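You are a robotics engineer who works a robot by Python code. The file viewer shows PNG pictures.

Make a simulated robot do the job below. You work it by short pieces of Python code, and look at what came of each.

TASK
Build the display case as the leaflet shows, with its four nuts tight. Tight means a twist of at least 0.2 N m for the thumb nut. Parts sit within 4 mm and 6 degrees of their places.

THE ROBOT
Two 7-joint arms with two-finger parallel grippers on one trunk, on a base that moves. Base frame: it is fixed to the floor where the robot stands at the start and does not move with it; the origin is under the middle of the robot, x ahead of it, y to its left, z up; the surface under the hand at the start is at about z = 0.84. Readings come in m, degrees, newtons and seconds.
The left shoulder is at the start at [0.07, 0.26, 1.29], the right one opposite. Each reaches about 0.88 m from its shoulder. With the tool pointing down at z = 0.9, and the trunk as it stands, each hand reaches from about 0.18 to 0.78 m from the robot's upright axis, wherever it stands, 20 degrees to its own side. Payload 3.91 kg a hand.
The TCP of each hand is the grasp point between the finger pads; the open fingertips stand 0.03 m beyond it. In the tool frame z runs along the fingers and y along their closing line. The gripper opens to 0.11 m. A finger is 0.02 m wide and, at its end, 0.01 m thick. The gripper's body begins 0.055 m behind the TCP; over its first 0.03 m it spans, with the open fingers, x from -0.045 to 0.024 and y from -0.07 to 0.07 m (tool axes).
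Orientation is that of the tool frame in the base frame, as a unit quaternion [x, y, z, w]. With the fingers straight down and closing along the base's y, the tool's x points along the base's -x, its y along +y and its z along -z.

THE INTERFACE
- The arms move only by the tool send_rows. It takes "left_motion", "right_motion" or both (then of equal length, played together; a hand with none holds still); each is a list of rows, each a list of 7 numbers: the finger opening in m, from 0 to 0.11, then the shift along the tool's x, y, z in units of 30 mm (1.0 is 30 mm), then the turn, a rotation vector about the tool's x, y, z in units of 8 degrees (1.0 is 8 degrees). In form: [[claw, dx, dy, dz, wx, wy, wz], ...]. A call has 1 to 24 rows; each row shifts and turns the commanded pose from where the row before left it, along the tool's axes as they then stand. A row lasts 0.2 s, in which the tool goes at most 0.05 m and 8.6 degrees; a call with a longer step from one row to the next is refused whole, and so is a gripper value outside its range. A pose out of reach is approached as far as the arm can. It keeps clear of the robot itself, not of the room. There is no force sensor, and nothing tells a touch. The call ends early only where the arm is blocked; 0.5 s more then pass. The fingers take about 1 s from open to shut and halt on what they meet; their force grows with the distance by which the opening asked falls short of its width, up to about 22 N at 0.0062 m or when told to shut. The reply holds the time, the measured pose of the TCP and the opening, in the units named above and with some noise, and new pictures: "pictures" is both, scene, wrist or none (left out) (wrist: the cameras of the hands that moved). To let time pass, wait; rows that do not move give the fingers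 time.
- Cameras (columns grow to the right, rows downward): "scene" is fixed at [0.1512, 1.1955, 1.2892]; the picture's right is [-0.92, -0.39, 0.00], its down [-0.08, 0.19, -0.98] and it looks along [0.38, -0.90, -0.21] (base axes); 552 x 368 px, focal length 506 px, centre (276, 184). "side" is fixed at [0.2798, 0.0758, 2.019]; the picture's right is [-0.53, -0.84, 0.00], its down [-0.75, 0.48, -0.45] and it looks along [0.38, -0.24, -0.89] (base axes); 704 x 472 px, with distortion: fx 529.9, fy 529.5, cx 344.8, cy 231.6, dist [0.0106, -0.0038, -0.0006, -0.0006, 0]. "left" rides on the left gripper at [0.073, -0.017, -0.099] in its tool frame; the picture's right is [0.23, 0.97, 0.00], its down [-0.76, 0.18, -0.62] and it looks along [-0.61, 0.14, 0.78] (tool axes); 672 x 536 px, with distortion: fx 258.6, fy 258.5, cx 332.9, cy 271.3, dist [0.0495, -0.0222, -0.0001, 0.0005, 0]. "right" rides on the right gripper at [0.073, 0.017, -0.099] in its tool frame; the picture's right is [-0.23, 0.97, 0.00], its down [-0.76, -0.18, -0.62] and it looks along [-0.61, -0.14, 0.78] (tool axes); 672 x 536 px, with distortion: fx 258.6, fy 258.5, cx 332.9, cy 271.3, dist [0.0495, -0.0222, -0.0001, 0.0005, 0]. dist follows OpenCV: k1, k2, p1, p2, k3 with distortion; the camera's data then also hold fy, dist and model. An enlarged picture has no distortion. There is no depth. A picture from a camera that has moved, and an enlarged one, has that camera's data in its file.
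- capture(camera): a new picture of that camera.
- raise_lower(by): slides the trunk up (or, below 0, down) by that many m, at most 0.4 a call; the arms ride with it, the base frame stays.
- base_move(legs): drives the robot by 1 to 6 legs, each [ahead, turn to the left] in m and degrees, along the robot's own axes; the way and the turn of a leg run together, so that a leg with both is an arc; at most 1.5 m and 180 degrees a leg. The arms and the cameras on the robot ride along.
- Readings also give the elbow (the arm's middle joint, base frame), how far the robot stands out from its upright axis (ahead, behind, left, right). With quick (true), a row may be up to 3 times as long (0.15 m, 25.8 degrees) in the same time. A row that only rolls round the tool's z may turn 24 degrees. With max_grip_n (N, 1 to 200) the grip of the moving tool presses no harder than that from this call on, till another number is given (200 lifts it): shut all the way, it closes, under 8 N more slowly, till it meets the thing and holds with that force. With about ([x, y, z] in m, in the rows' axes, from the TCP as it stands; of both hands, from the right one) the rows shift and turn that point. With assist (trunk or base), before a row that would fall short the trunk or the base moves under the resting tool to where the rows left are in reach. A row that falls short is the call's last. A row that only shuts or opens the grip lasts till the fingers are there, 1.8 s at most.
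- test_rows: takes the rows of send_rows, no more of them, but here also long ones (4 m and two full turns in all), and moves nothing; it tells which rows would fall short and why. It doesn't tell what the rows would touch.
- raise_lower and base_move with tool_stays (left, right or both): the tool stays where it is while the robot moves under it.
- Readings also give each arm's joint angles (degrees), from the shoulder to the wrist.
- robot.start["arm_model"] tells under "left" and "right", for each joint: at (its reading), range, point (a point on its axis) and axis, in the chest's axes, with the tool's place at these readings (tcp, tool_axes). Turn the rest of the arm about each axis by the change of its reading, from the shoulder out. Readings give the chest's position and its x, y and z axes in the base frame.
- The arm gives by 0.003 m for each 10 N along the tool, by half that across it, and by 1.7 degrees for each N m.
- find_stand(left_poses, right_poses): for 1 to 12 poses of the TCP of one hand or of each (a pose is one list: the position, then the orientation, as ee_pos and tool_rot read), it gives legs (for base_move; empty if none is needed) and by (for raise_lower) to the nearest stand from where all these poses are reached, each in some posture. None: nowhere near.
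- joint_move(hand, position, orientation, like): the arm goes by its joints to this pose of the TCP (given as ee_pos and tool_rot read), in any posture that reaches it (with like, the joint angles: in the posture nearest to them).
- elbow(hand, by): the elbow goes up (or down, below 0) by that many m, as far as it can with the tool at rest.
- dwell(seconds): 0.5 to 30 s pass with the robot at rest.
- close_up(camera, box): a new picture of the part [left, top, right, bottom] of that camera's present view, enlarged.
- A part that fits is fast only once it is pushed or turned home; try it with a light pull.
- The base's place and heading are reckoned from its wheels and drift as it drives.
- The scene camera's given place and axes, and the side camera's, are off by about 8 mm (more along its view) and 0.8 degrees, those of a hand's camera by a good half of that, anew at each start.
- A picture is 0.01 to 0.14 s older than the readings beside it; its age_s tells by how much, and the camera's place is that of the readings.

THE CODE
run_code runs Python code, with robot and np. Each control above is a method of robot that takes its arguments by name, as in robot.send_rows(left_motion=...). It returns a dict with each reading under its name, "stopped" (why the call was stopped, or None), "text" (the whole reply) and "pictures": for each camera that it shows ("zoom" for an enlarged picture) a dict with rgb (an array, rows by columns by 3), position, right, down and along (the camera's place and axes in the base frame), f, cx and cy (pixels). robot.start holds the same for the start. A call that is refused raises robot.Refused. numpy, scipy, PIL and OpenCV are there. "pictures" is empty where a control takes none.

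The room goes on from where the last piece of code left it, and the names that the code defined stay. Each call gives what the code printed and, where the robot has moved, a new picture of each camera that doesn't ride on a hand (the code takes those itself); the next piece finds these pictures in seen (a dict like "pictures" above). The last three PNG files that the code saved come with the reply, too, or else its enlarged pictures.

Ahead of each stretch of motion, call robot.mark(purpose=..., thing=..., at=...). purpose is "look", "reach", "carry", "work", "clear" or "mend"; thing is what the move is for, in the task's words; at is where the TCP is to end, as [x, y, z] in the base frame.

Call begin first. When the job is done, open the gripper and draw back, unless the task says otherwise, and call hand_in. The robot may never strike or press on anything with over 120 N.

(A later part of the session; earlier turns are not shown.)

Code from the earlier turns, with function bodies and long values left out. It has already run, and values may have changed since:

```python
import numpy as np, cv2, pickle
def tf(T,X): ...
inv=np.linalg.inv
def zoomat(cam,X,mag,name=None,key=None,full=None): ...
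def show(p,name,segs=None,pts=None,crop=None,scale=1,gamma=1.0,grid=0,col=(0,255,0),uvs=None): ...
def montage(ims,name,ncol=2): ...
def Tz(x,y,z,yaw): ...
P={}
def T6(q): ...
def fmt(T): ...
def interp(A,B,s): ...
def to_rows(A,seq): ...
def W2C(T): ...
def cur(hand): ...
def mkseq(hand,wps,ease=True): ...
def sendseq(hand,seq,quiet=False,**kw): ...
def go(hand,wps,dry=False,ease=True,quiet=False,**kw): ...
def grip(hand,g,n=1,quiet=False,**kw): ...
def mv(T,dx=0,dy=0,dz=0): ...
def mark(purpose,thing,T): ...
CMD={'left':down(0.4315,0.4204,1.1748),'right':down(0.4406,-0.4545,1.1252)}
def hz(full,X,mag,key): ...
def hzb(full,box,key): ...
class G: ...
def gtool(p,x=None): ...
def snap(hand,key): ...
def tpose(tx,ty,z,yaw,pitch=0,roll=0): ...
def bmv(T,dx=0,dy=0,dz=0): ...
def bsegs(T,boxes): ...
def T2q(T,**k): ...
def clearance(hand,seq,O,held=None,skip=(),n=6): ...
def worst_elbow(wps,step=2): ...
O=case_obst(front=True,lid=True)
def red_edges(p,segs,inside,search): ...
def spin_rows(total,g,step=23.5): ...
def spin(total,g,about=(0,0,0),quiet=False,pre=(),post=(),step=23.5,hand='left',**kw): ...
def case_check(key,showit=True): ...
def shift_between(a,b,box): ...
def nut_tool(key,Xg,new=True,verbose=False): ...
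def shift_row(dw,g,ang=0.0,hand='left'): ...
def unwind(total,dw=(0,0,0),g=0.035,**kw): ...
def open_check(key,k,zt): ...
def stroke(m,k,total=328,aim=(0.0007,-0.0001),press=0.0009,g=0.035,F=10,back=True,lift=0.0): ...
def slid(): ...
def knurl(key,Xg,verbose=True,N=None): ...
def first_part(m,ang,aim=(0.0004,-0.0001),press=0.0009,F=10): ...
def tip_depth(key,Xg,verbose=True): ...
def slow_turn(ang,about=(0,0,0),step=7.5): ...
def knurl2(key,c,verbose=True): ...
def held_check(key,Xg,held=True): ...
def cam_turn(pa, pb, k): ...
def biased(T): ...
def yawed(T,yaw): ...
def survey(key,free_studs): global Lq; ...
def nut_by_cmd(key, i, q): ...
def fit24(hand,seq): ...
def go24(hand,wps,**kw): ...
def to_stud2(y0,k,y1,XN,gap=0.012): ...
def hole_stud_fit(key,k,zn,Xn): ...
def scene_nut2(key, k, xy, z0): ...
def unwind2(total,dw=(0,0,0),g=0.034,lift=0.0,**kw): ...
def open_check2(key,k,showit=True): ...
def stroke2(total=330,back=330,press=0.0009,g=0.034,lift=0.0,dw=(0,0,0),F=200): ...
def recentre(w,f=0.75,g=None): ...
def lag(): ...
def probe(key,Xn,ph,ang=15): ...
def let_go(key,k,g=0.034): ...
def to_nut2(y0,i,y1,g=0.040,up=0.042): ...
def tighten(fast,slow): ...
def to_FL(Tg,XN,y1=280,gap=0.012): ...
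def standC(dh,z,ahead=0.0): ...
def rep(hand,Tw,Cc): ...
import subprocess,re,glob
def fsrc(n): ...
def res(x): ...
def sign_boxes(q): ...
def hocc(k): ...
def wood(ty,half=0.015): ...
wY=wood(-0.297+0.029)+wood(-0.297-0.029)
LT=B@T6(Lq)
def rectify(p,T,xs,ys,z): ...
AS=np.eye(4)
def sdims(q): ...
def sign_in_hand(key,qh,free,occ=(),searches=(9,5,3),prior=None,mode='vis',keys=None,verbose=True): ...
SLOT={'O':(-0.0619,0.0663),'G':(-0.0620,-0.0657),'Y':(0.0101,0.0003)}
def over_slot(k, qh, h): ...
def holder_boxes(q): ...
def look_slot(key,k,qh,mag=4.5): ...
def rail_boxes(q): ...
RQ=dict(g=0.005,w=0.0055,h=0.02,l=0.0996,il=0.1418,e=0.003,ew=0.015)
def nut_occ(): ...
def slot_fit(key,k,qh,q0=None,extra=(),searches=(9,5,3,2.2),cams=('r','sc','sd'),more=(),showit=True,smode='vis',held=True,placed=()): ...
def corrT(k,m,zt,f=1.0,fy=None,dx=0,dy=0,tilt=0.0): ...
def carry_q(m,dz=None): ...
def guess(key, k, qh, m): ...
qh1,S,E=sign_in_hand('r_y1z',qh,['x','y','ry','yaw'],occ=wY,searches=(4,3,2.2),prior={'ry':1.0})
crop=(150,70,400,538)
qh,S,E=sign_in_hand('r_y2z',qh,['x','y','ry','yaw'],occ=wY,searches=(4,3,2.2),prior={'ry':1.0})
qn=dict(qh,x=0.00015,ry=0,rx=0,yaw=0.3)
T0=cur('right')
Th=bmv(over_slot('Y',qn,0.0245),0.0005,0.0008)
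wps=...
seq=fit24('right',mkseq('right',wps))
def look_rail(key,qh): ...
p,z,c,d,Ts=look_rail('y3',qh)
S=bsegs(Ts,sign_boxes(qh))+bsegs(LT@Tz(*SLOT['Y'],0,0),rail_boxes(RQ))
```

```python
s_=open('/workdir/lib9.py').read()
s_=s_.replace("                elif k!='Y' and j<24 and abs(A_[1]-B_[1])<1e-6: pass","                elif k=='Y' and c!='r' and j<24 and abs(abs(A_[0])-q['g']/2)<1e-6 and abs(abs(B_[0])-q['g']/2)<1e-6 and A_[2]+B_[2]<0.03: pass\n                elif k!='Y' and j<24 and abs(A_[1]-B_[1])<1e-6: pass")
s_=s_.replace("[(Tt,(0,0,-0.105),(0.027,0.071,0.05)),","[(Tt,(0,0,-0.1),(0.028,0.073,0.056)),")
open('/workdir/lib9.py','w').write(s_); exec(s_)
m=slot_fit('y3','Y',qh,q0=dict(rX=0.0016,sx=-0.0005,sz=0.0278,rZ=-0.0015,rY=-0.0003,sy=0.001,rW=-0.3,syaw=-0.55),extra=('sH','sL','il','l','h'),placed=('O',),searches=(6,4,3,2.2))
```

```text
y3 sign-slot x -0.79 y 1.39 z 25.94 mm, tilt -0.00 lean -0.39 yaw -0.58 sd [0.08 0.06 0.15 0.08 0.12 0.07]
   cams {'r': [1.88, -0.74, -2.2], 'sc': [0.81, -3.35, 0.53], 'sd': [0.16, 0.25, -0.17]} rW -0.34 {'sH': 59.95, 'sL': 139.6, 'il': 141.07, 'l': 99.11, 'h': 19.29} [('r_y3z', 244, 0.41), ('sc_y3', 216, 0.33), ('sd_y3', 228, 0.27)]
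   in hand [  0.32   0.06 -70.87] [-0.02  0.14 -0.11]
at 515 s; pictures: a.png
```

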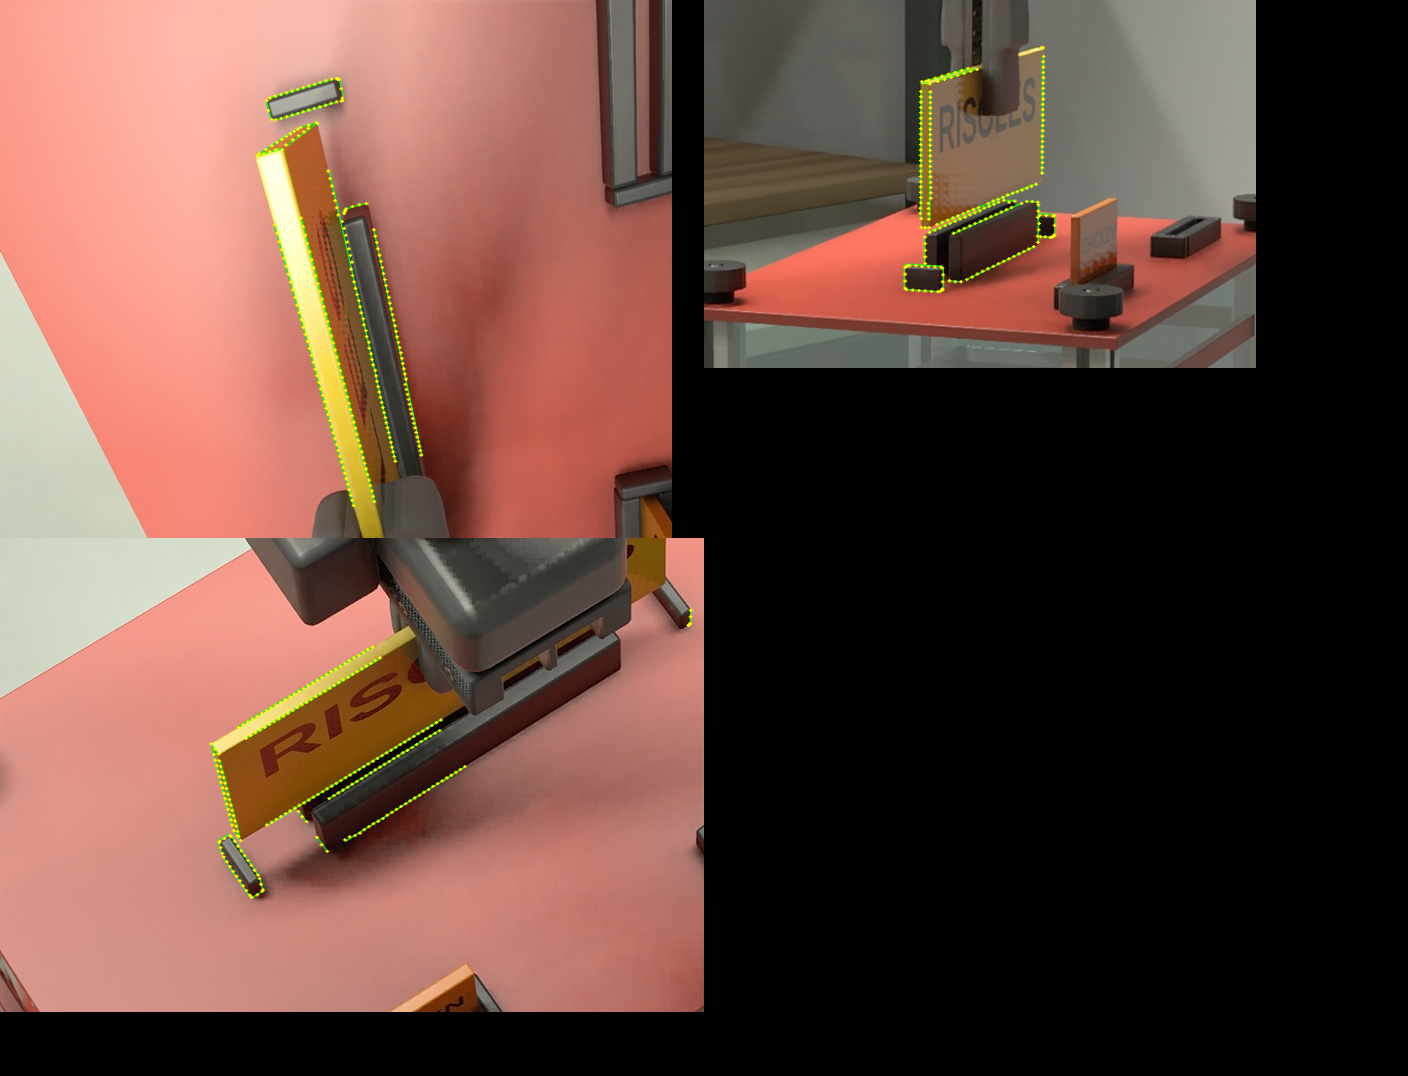

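```python
RQ.update(l=0.0993,h=0.0195,il=0.141)
qh.update({a:m['inhand'][a] for a in('x','y','z','rx','ry','yaw')}); qh.update(H=0.0599,L=0.1397)
T1=corrT('Y',m,0.0213,fy=0.9,dx=-0.0001,dy=0.0007)
mark('carry','yellow sign (RISOLES)',T1)
go('right',[dict(T=T1,v=0.003)])
look_rail('y4',qh)
m4=slot_fit('y4','Y',qh,q0=guess('y4','Y',qh,m),placed=('O',),searches=(6,4,3,2.2))
```

```text
t=515.6 right at [ 0.6693 -0.1088  1.1391] ypr [91.88  0.16  0.17] | off cmd mm [2.3 0.1 1.1] deg [ 0.17 -0.16 -0.4 ] grip 0.0027
   q [120.1, 15.5, -111.2, 110.6, -67.9, 22.6, 84.3] elbow(t) [ 0.633 -0.125  1.471] chest z 1.2928
y4 sign-slot x 1.41 y 1.06 z 20.34 mm, tilt 0.13 lean -0.40 yaw -0.04 sd [0.07 0.06 0.12 0.07 0.08 0.06]
   cams {'r': [1.83, -1.03, -1.24], 'sc': [0.95, -3.74, 0.42], 'sd': [0.14, 0.24, -0.19]} rW -0.18 {} [('r_y4z', 278, 0.33), ('sc_y4', 196, 0.34), ('sd_y4', 223, 0.26)]
   in hand [  0.31   0.12 -70.63] [-0.01  0.04  0.02]
at 516 s; pictures: scene, side, a.png
```

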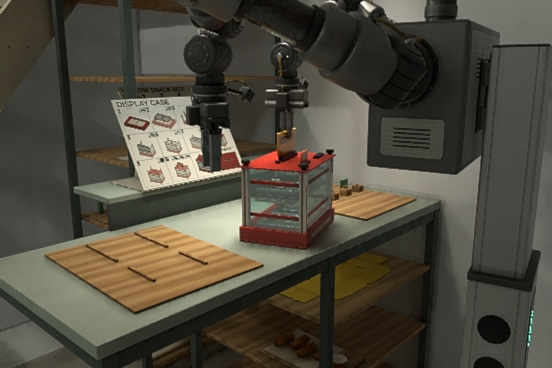

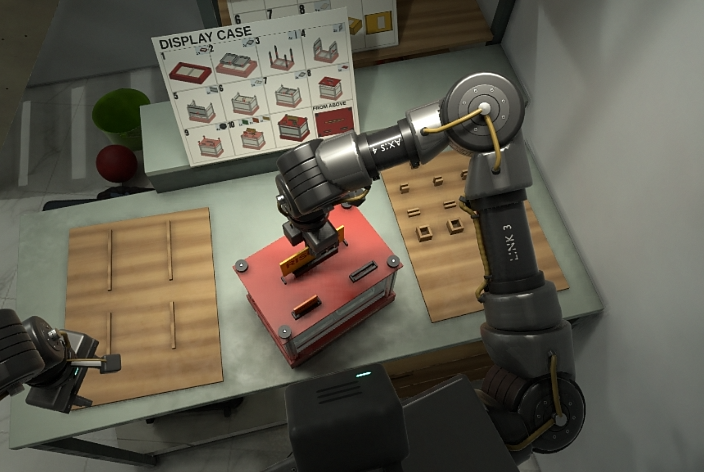

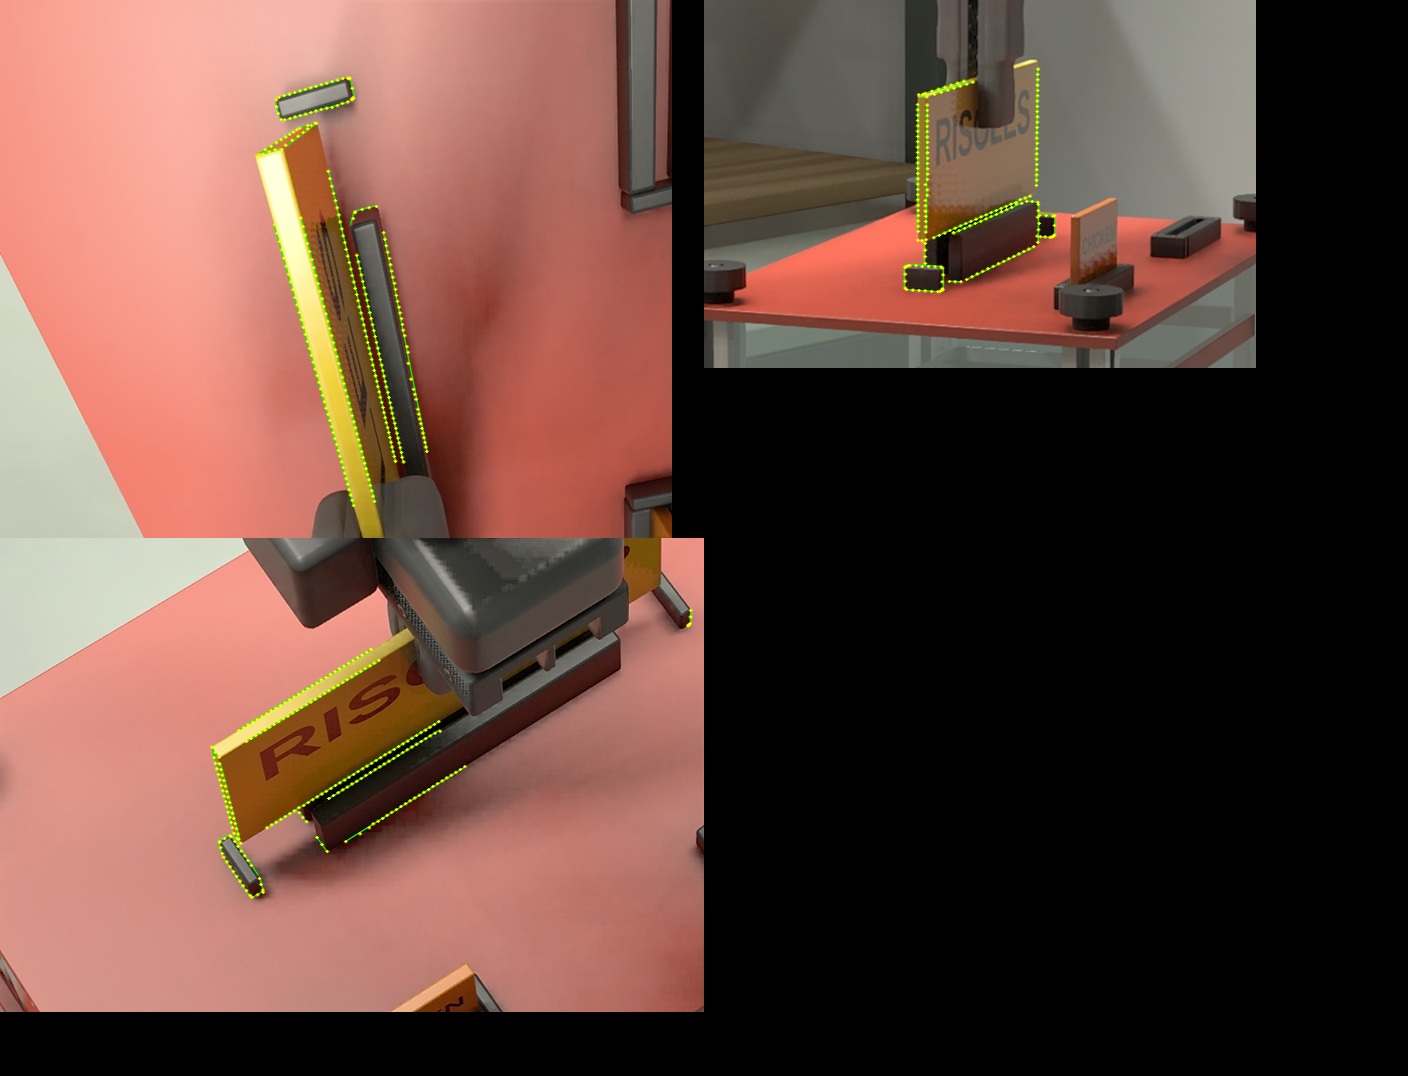

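```python
T1=corrT('Y',m4,m4['sz']+0.0001,fy=0.0,dx=0.00015,dy=0.0002)
go('right',[dict(T=T1,v=0.002)])
look_rail('y5',qh)
m5=slot_fit('y5','Y',qh,q0=guess('y5','Y',qh,m4),placed=('O',),searches=(6,4,3,2.2))
```

```text
t=516.0 right at [ 0.6656 -0.1106  1.1406] ypr [91.72  0.16  0.16] | off cmd mm [-0.2 -0.8  2.5] deg [ 0.17 -0.16 -0.56] grip 0.0027
   q [120.2, 15.7, -111.1, 111.0, -67.9, 22.5, 84.6] elbow(t) [ 0.632 -0.126  1.472] chest z 1.2928
y5 sign-slot x -1.13 y 0.37 z 21.13 mm, tilt -0.01 lean 0.67 yaw -0.12 sd [0.08 0.06 0.14 0.1  0.09 0.07]
   cams {'r': [1.81, -1.4, -0.72], 'sc': [1.34, -4.08, 0.32], 'sd': [0.2, 0.28, -0.23]} rW -0.06 {} [('r_y5z', 231, 0.37), ('sc_y5', 189, 0.43), ('sd_y5', 196, 0.33)]
   in hand [  0.33   0.21 -70.27] [ 0.1  -0.04  0.05]
at 516 s; pictures: scene, side, a.png
```

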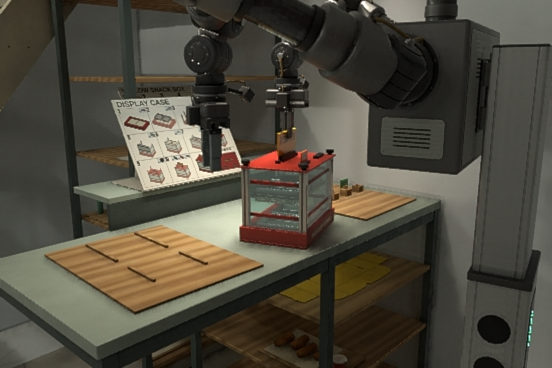

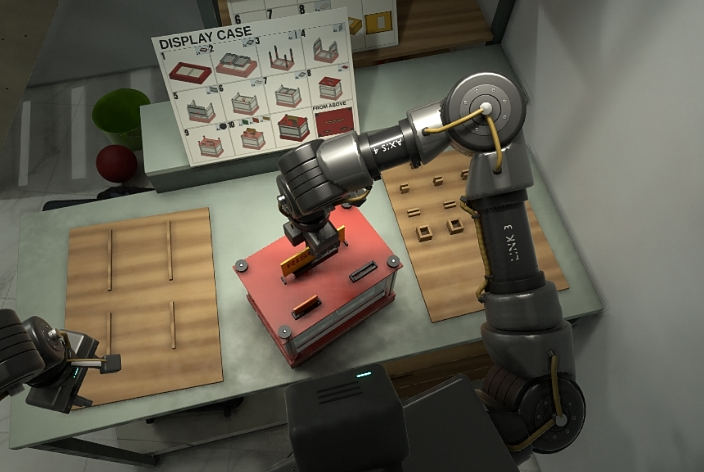

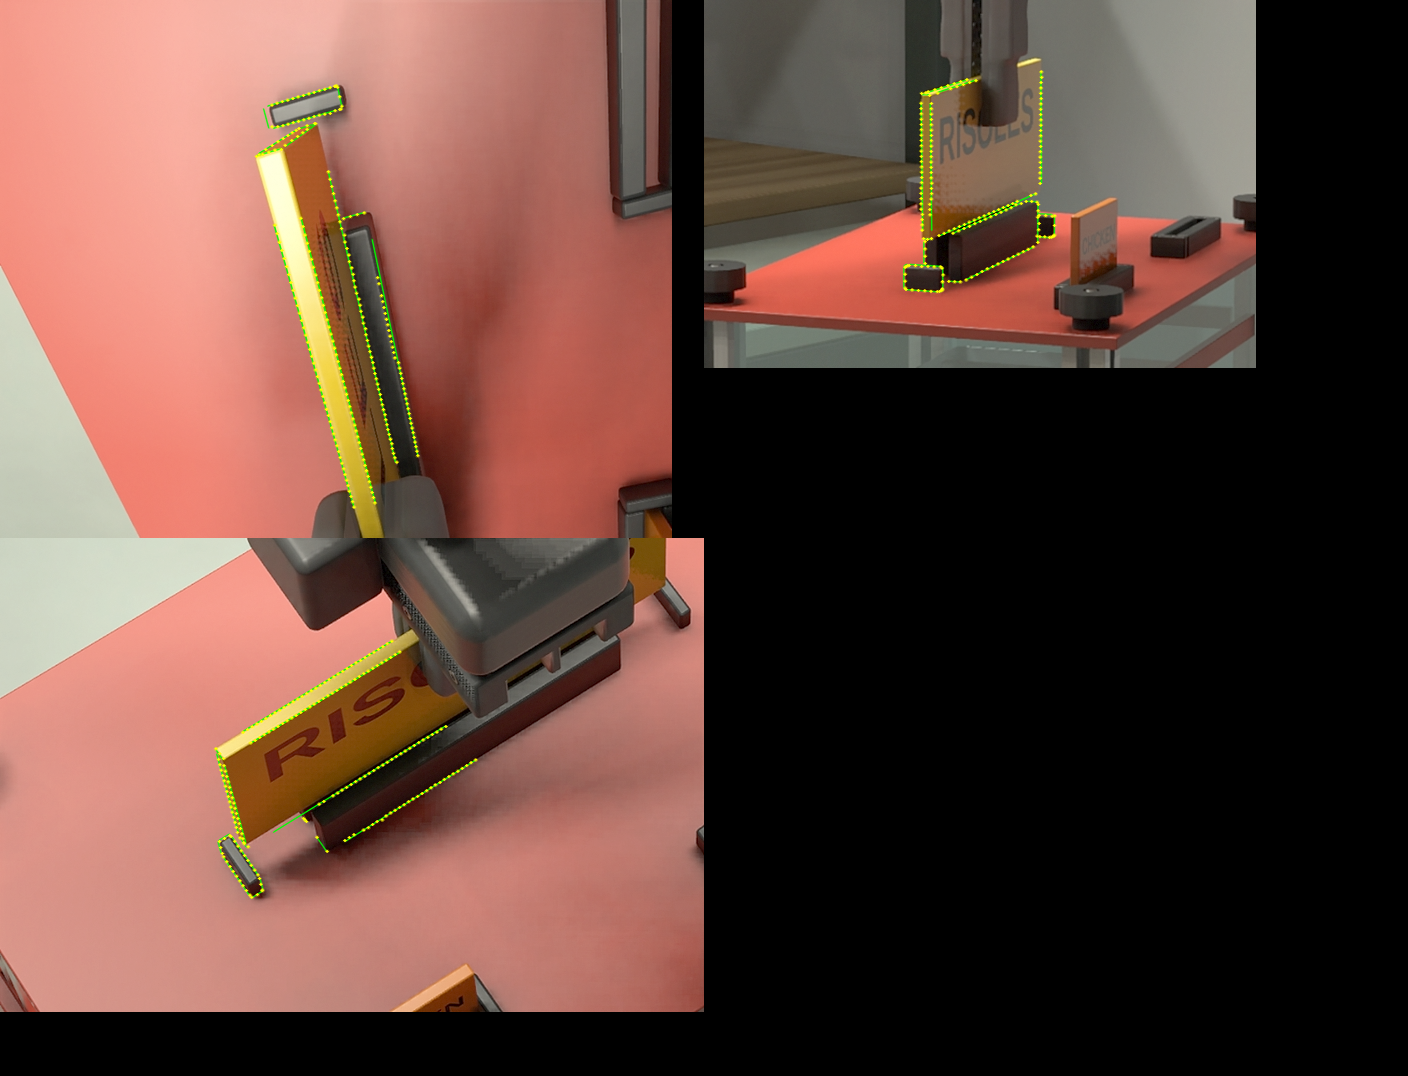

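```python
import io,contextlib
def refit(key,k,qh,mprev,dxs=(-0.0008,0,0.0008),dys=(0,),**kw):
    outs=[]
    for dx in dxs:
        for dy in dys:
            q0=guess(key,k,qh,mprev); q0['sx']+=dx; q0['rX']-=dx; q0['sy']+=dy; q0['rY']-=dy
            q0.update(SCOFF.get(k,{}))
            with contextlib.redirect_stdout(io.StringIO()) as f: mm=slot_fit(key,k,qh,q0=q0,showit=False,**kw)
            t=f.getvalue(); rs=re.findall(r"\('\w+', (\d+), ([\d.]+)\)",t); sc=sum(int(n)*(1.0-min(float(r),1)) for n,r in rs)
            print('start %.1f %.1f score %.0f'%(dx*1e3,dy*1e3,sc),t.split('\n')[0][:85]); outs.append((sc,q0))
    return slot_fit(key,k,qh,q0=max(outs,key=lambda o:o[0])[1],**kw)
SCOFF={'Y':dict(scX=0.0003,scY=-0.0018,scZ=0.0002,sdX=0.00015,sdY=0.00025,sdZ=-0.0002)}
m5=refit('y5','Y',qh,m4,dxs=(0.0005,0.001,0.0016),placed=('O',),searches=(5,3,2.2,2.2))
```

```text
start 0.5 0.0 score 387 y5 sign-slot x -1.02 y 0.35 z 21.07 mm, tilt -0.02 lean 0.65 yaw -0.05 sd [0.08 0.06 
start 1.0 0.0 score 452 y5 sign-slot x -0.21 y 0.29 z 21.08 mm, tilt 0.05 lean -0.34 yaw -0.15 sd [0.08 0.06 
start 1.6 0.0 score 452 y5 sign-slot x -0.21 y 0.29 z 21.07 mm, tilt 0.05 lean -0.34 yaw -0.15 sd [0.08 0.06 
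y5 sign-slot x -0.21 y 0.29 z 21.08 mm, tilt 0.05 lean -0.34 yaw -0.15 sd [0.08 0.06 0.13 0.08 0.09 0.06]
   cams {'r': [0.5, -1.41, -0.92], 'sc': [1.05, -3.76, 0.38], 'sd': [0.29, 0.29, -0.17]} rW -0.03 {} [('r_y5z', 248, 0.33), ('sc_y5', 196, 0.3), ('sd_y5', 204, 0.27)]
   in hand [  0.32   0.16 -70.5 ] [0.03 0.01 0.04]
at 516 s; pictures: a.png
```

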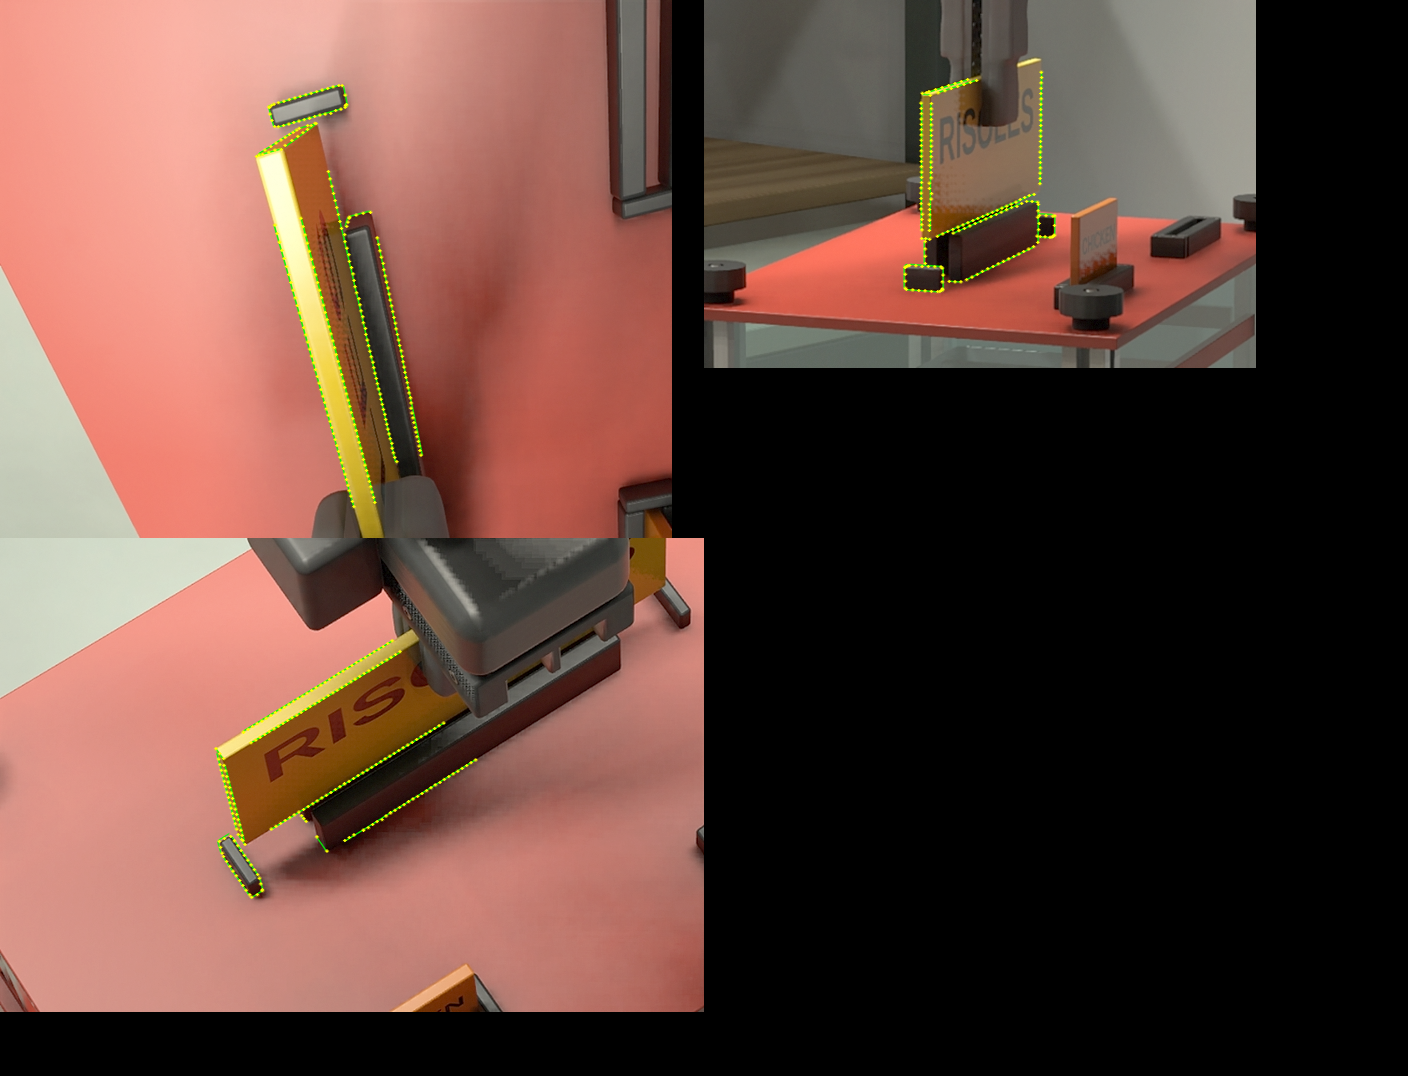

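```python
T1=bmv(cur('right'),-0.0001,0.0001,-0.0045)
go('right',[dict(T=T1,v=0.002)])
look_rail('y6',qh)
m6=refit('y6','Y',qh,m5,placed=('O',),searches=(5,3,2.2,2.2))
```

```text
t=516.9 right at [ 0.6667 -0.1113  1.136 ] ypr [91.88  0.16  0.17] | off cmd mm [ 1.  -1.6  2.4] deg [ 0.17 -0.16 -0.4 ] grip 0.0027
   q [119.7, 15.7, -111.3, 110.9, -67.8, 21.9, 84.4] elbow(t) [ 0.636 -0.128  1.466] chest z 1.2928
start -0.8 0.0 score 317 y6 sign-slot x 0.20 y -0.73 z 16.60 mm, tilt -0.12 lean -0.41 yaw -0.03 sd [0.08 0.08
start 0.0 0.0 score 311 y6 sign-slot x 0.79 y -0.77 z 16.52 mm, tilt -0.10 lean -0.47 yaw -0.08 sd [0.08 0.08
start 0.8 0.0 score 297 y6 sign-slot x 1.47 y -0.89 z 16.85 mm, tilt -0.20 lean -1.59 yaw -0.22 sd [0.08 0.06
y6 sign-slot x 0.20 y -0.73 z 16.60 mm, tilt -0.12 lean -0.41 yaw -0.03 sd [0.08 0.08 0.17 0.12 0.09 0.06]
   cams {'r': [2.25, -1.89, -1.34], 'sc': [0.73, -2.81, 0.52], 'sd': [0.32, 0.28, -0.12]} rW -0.63 {} [('r_y6z', 252, 0.53), ('sc_y6', 174, 0.39), ('sd_y6', 174, 0.47)]
   in hand [  1.06  -0.12 -70.46] [-0.21 -0.38 -0.49]
at 517 s; pictures: scene, side, a.png
```

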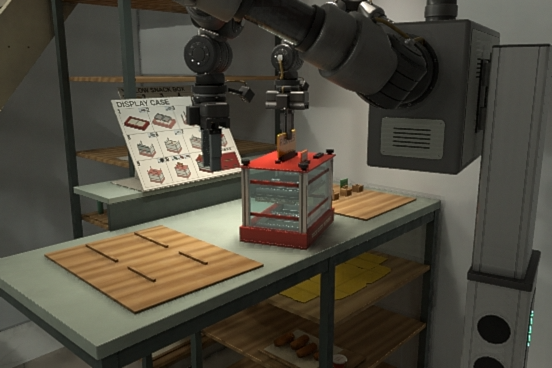

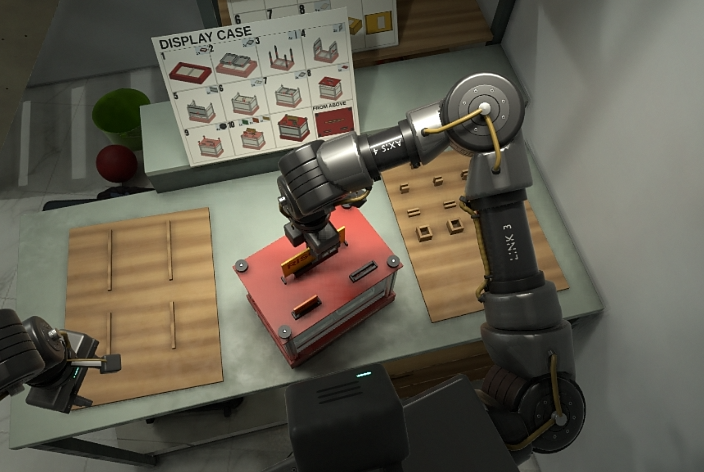

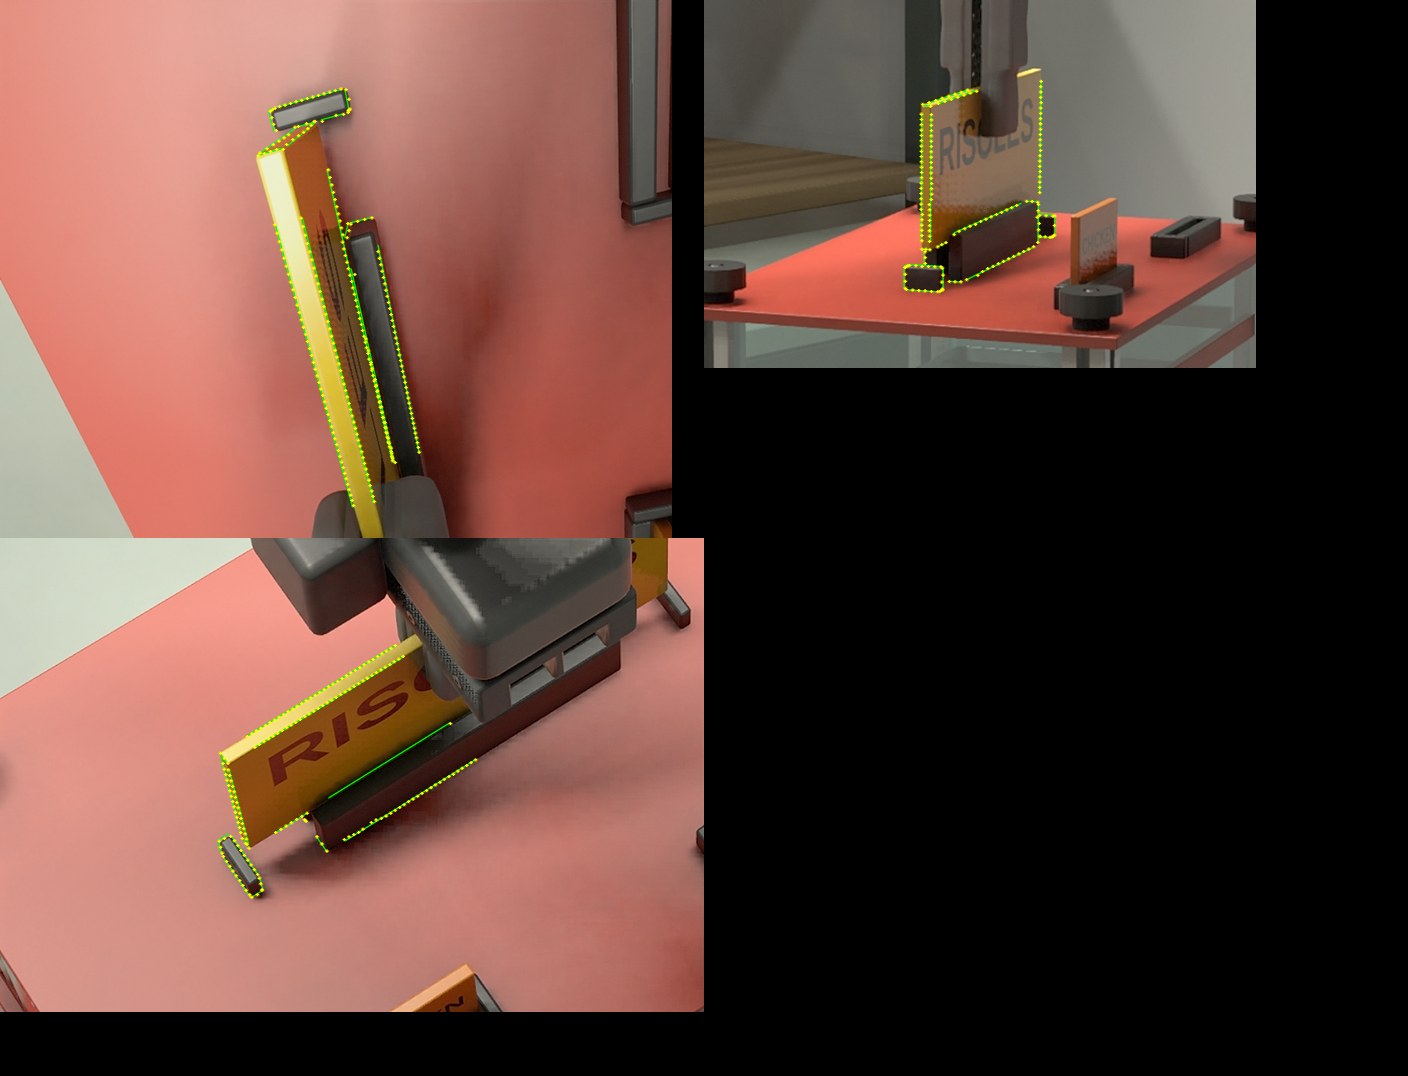

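```python
T1=bmv(cur('right'),-0.0002,0.0009,-0.0052)
go('right',[dict(T=T1,v=0.003)])
look_rail('y7',qh)
m7=refit('y7','Y',qh,m5,dxs=(-0.0016,-0.0008,0,0.0008),dys=(-0.0005,0.0005),placed=('O',),searches=(5,3,2.2,2.2))
```

```text
t=517.5 right at [ 0.6662 -0.1104  1.1318] ypr [91.88  0.16  0.17] | off cmd mm [ 0.7 -1.6  3.4] deg [ 0.17 -0.16 -0.4 ] grip 0.0027
   q [119.2, 15.5, -111.4, 111.0, -67.6, 21.4, 84.7] elbow(t) [ 0.635 -0.128  1.462] chest z 1.2928
start -1.6 -0.5 score 282 y7 sign-slot x -0.13 y 0.87 z 12.58 mm, tilt 0.16 lean -0.23 yaw -0.20 sd [0.09 0.06 
start -1.6 0.5 score 230 y7 sign-slot x -0.03 y 1.83 z 13.00 mm, tilt -0.05 lean -0.39 yaw -0.18 sd [0.12 0.08
start -0.8 -0.5 score 276 y7 sign-slot x 0.20 y 0.94 z 12.51 mm, tilt 0.29 lean -0.17 yaw -0.12 sd [0.09 0.06 0
start -0.8 0.5 score 245 y7 sign-slot x 0.03 y 1.04 z 13.53 mm, tilt -0.73 lean -0.39 yaw -0.14 sd [0.08 0.07 
start 0.0 -0.5 score 289 y7 sign-slot x 1.12 y 0.90 z 12.48 mm, tilt 0.19 lean -0.57 yaw 0.07 sd [0.08 0.11 0.
start 0.0 0.5 score 259 y7 sign-slot x 1.08 y 1.18 z 13.07 mm, tilt -0.44 lean -0.69 yaw 0.01 sd [0.08 0.08 0
start 0.8 -0.5 score 274 y7 sign-slot x 2.76 y 1.01 z 12.64 mm, tilt -0.33 lean -2.62 yaw -1.22 sd [0.08 0.08 
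start 0.8 0.5 score 228 y7 sign-slot x 2.98 y 0.81 z 11.84 mm, tilt -0.04 lean -1.29 yaw -1.45 sd [0.08 0.1  
y7 sign-slot x 1.12 y 0.90 z 12.48 mm, tilt 0.19 lean -0.57 yaw 0.07 sd [0.08 0.11 0.17 0.14 0.1  0.07]
   cams {'r': [1.62, -1.37, -0.92], 'sc': [0.08, -2.42, 0.65], 'sd': [-0.31, 0.21, -0.25]} rW -0.29 {} [('r_y7z', 265, 0.48), ('sc_y7', 168, 0.56), ('sd_y7', 175, 0.56)]
   in hand [  1.07   0.17 -70.08] [ 0.05 -0.72 -0.03]
at 518 s; pictures: scene, side, a.png
```

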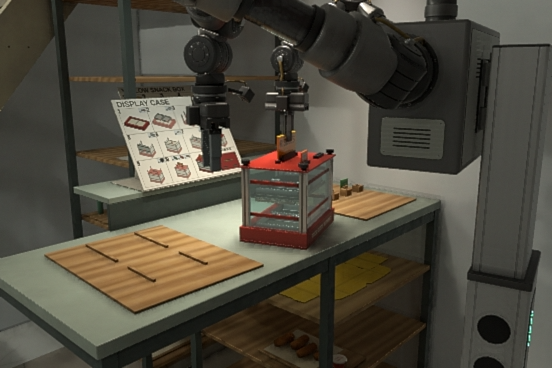

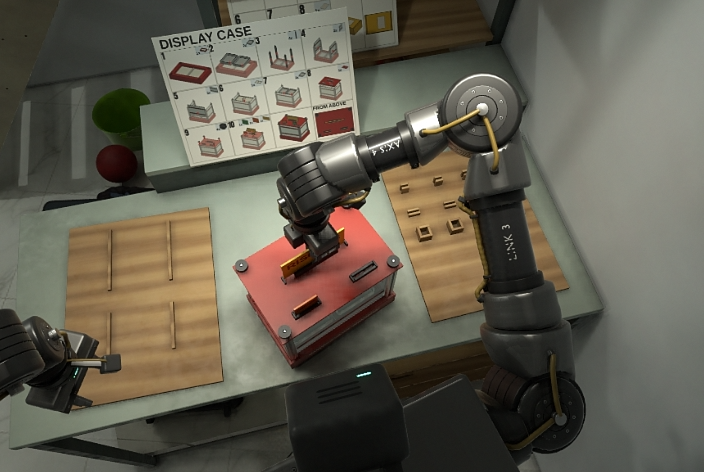

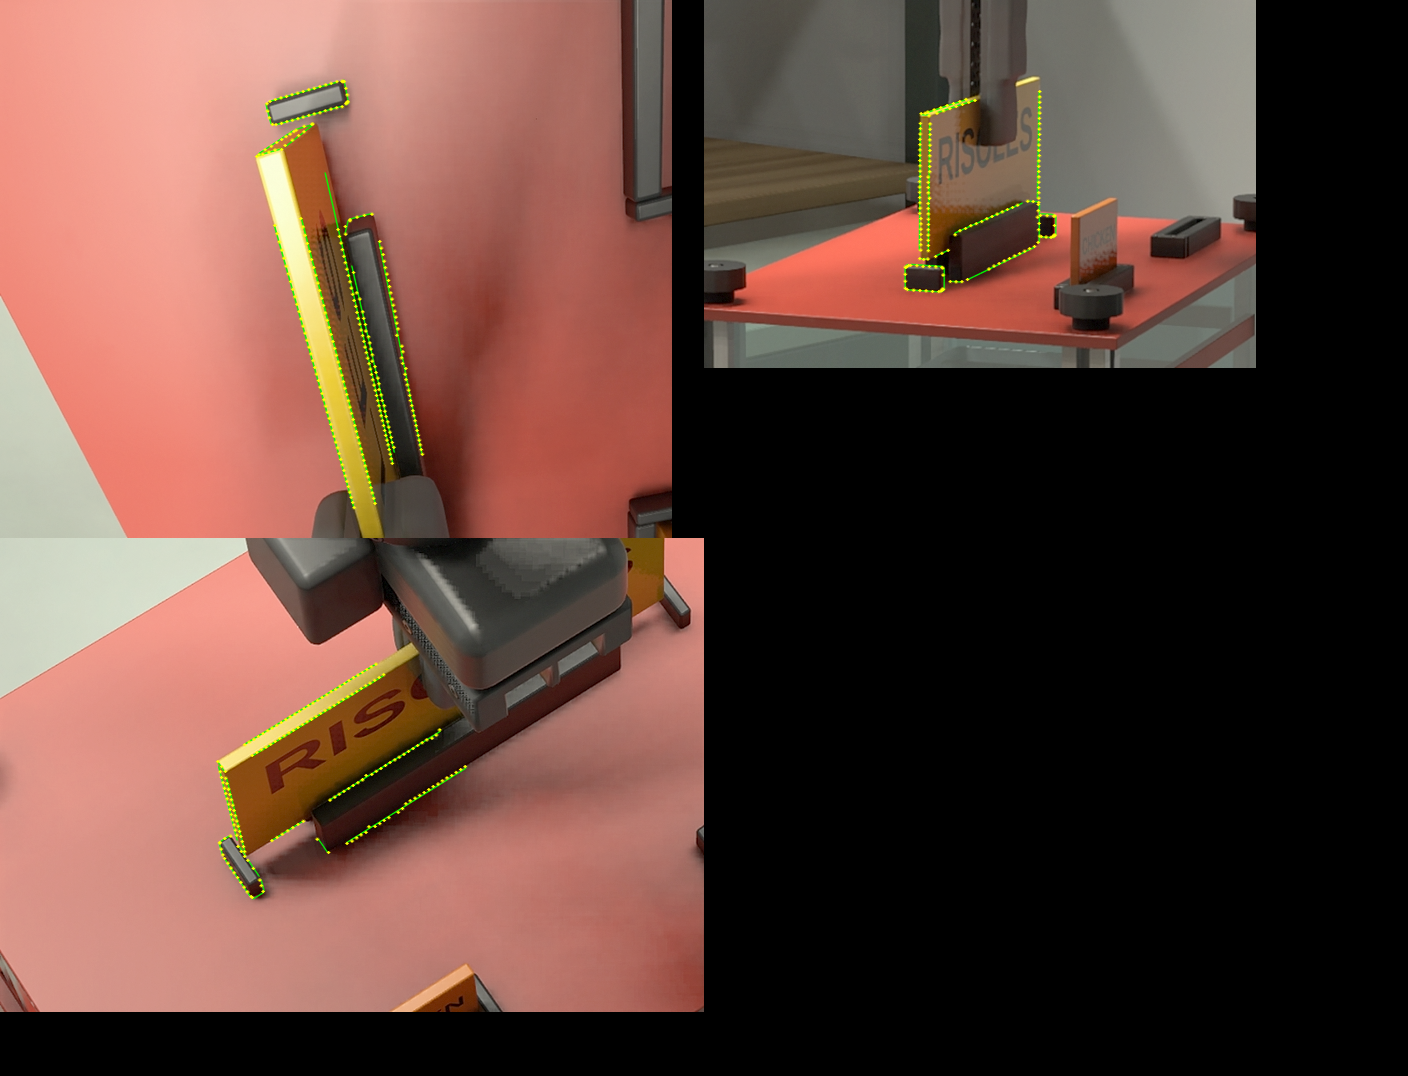

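```python
T0=cur('right'); Ta=bmv(T0,0,-0.0006,-0.0008); Tb=bmv(T0,0,-0.0006,-0.0044)
sendseq('right',[(W2C(Ta),0.0),(W2C(interp(Ta,Tb,0.3)),0.0),(W2C(interp(Ta,Tb,0.65)),0.0),(W2C(Tb),0.0)])
look_rail('y8',qh)
m8=refit('y8','Y',qh,m5,dxs=(-0.0016,-0.0008,0),dys=(-0.0005,0.0005),placed=('O',),searches=(5,3,2.2,2.2))
p=P['r_y8']; z=hz(p,tf(LT,[0.0101,-0.07,0.01]),8,'tmp'); d=zoomat('side',tf(LT,[0.0101,0.07,0.01]),16); d2=zoomat('side',tf(LT,[0.0101,-0.07,0.01]),16); c=zoomat('scene',tf(LT,[0.0101,0.04,0.015]),16)
montage([show(z,None,gamma=0.8),show(c,None,gamma=0.7,scale=1.2),show(d,None,gamma=0.8),show(d2,None,gamma=0.8)],'a.png')
```

```text
t=518.6 right at [ 0.6654 -0.1105  1.1245] ypr [91.89  0.16  0.33] | off cmd mm [-0.1 -1.1  0.5] deg [ 0.17 -0.32 -0.4 ] grip 0.0027
   q [118.5, 15.7, -111.5, 111.7, -67.4, 20.2, 85.1] elbow(t) [ 0.637 -0.125  1.46 ] chest z 1.2928
start -1.6 -0.5 score 226 y8 sign-slot x -0.49 y 0.33 z 5.93 mm, tilt 0.15 lean -0.69 yaw 0.01 sd [0.08 0.07 0.
start -1.6 0.5 score 162 y8 sign-slot x -0.64 y 1.08 z 5.53 mm, tilt -0.23 lean -0.57 yaw -0.34 sd [0.09 0.09 
start -0.8 -0.5 score 277 y8 sign-slot x -0.17 y 0.33 z 5.76 mm, tilt 0.18 lean -0.73 yaw 0.03 sd [0.08 0.06 0.
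start -0.8 0.5 score 277 y8 sign-slot x 0.11 y 0.47 z 4.96 mm, tilt -0.46 lean -0.66 yaw -0.18 sd [0.08 0.09 0
start 0.0 -0.5 score 269 y8 sign-slot x -0.20 y 0.34 z 5.85 mm, tilt 0.17 lean -0.74 yaw 0.04 sd [0.07 0.06 0.
start 0.0 0.5 score 270 y8 sign-slot x -0.22 y 1.18 z 6.09 mm, tilt -0.07 lean -0.78 yaw 0.02 sd [0.07 0.07 0
y8 sign-slot x 0.11 y 0.47 z 4.96 mm, tilt -0.46 lean -0.66 yaw -0.18 sd [0.08 0.09 0.3  0.17 0.1  0.06]
   cams {'r': [1.38, -1.05, -1.26], 'sc': [1.47, -6.5, -0.09], 'sd': [0.19, 0.42, -0.32]} rW -0.03 {} [('r_y8z', 198, 0.28), ('sc_y8', 139, 0.49), ('sd_y8', 152, 0.58)]
   in hand [  0.56   0.27 -70.82] [ 0.13 -0.12  0.01]
at 519 s; pictures: scene, side, a.png
```

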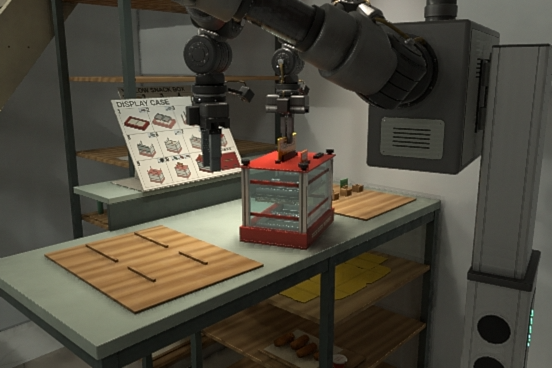

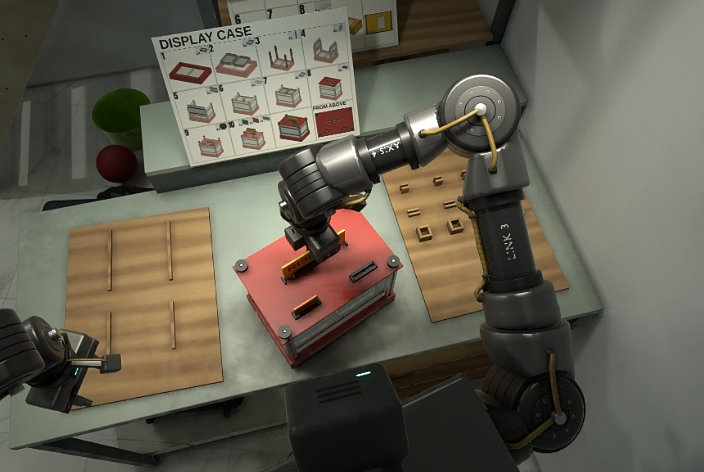

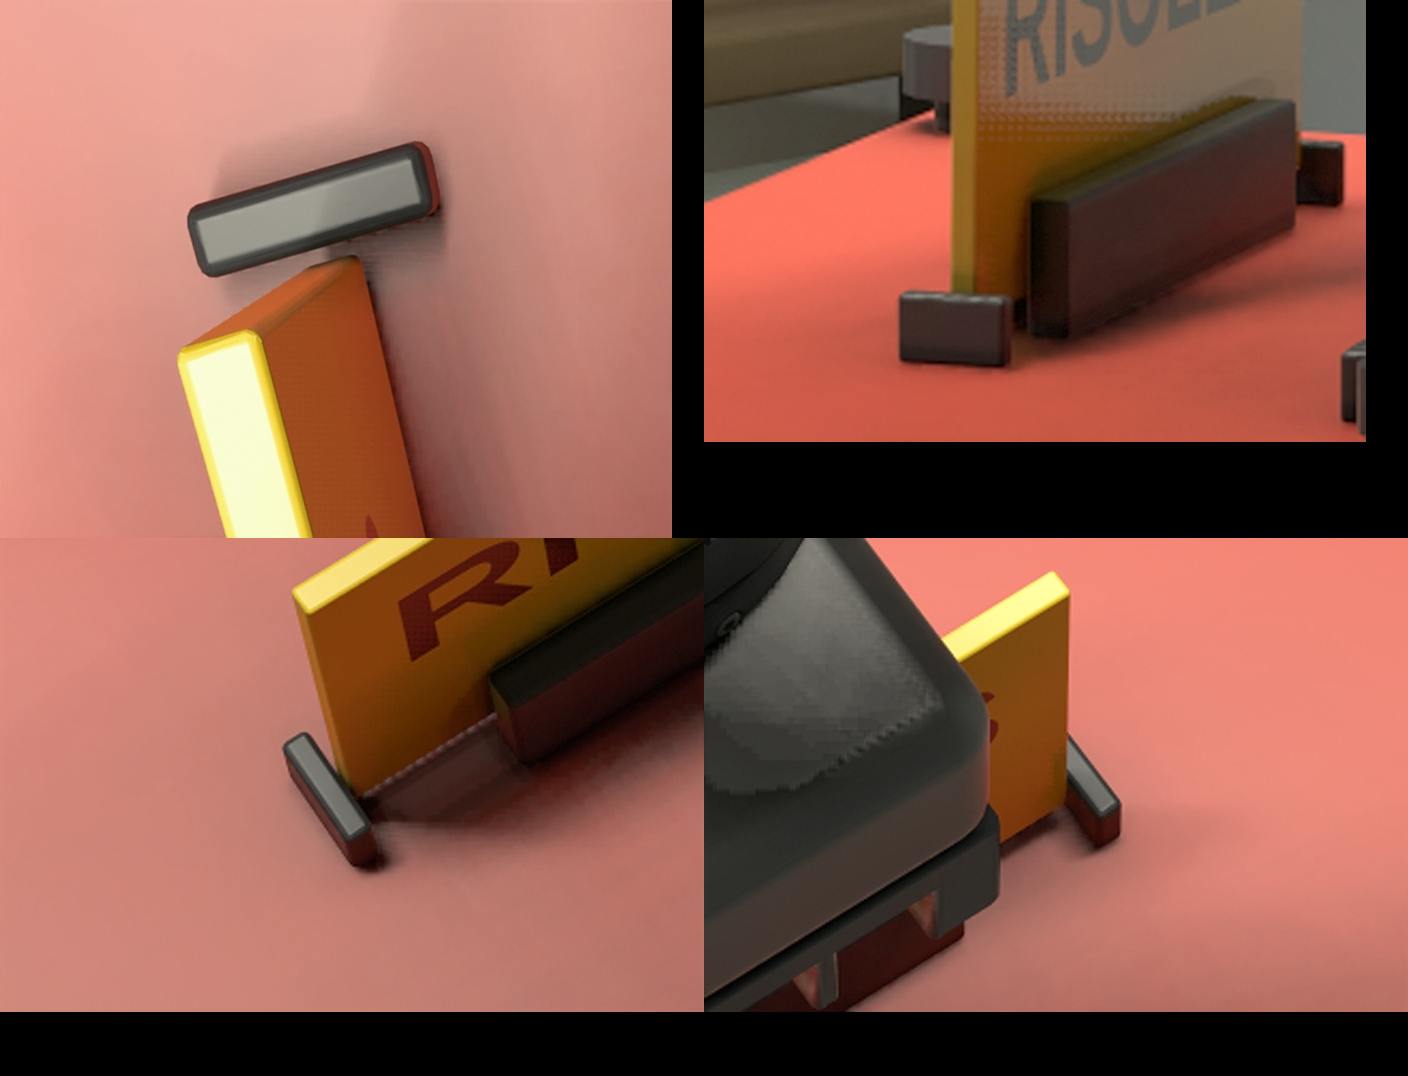

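```python
Tseat=bmv(cur('right'),0.0001,-0.0001,-0.0100)
mark('work','yellow sign (RISOLES)',Tseat)
go('right',[dict(T=Tseat,v=0.004)])
look_rail('y9',qh)
m9=refit('y9','Y',qh,m5,dxs=(-0.0016,-0.0008,0),dys=(-0.0005,0.0005),placed=('O',),searches=(5,3,2.2,2.2)); slid()
p=P['r_y9']; z=hz(p,tf(LT,[0.0101,-0.07,0.01]),8,'tmp'); d=zoomat('side',tf(LT,[0.0101,0.07,0.01]),16); d2=zoomat('side',tf(LT,[0.0101,-0.07,0.01]),16); c=zoomat('scene',tf(LT,[0.0101,0.04,0.015]),16)
montage([show(z,None,gamma=0.8),show(c,None,gamma=0.7,scale=1.2),show(d,None,gamma=0.8),show(d2,None,gamma=0.8)],'a.png')
```

```text
t=519.6 right at [ 0.6656 -0.11    1.1183] ypr [91.97  0.07  0.57] | off cmd mm [ 0.  -0.5  4.3] deg [ 0.09 -0.57 -0.32] grip 0.0027
   q [117.7, 15.7, -111.8, 111.7, -67.2, 19.2, 85.1] elbow(t) [ 0.639 -0.124  1.454] chest z 1.2929
start -1.6 -0.5 score 291 y9 sign-slot x -0.65 y -0.34 z -0.20 mm, tilt -0.06 lean -0.82 yaw -0.18 sd [0.08 0.0
start -1.6 0.5 score 261 y9 sign-slot x -0.78 y 0.11 z -0.29 mm, tilt 0.21 lean -0.76 yaw -0.14 sd [0.08 0.07 
start -0.8 -0.5 score 283 y9 sign-slot x -0.11 y -0.41 z -0.25 mm, tilt -0.10 lean -0.98 yaw 0.03 sd [0.09 0.11
start -0.8 0.5 score 242 y9 sign-slot x -0.19 y -0.01 z -0.35 mm, tilt 0.15 lean -0.93 yaw 0.10 sd [0.09 0.09 
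start 0.0 -0.5 score 284 y9 sign-slot x -0.11 y -0.41 z -0.24 mm, tilt -0.10 lean -0.97 yaw 0.03 sd [0.09 0.12
start 0.0 0.5 score 245 y9 sign-slot x -0.18 y -0.01 z -0.33 mm, tilt 0.14 lean -0.91 yaw 0.08 sd [0.09 0.09 
y9 sign-slot x -0.65 y -0.34 z -0.20 mm, tilt -0.06 lean -0.82 yaw -0.18 sd [0.08 0.09 0.17 0.12 0.1  0.06]
   cams {'r': [2.83, -0.95, -5.86], 'sc': [0.7, -2.08, 0.68], 'sd': [0.43, 0.3, -0.21]} rW 0.05 {} [('r_y9z', 175, 0.18), ('sc_y9', 136, 0.41), ('sd_y9', 143, 0.53)]
   in hand [  1.42   0.54 -75.05] [ 0.22 -0.33  0.  ]
base shift, scene px (0.62 mm): (array([ 0.02, -0.16]), 0.998) (array([ 0.03, -0.01]), 0.99)
at 520 s; pictures: scene, side, a.png
```

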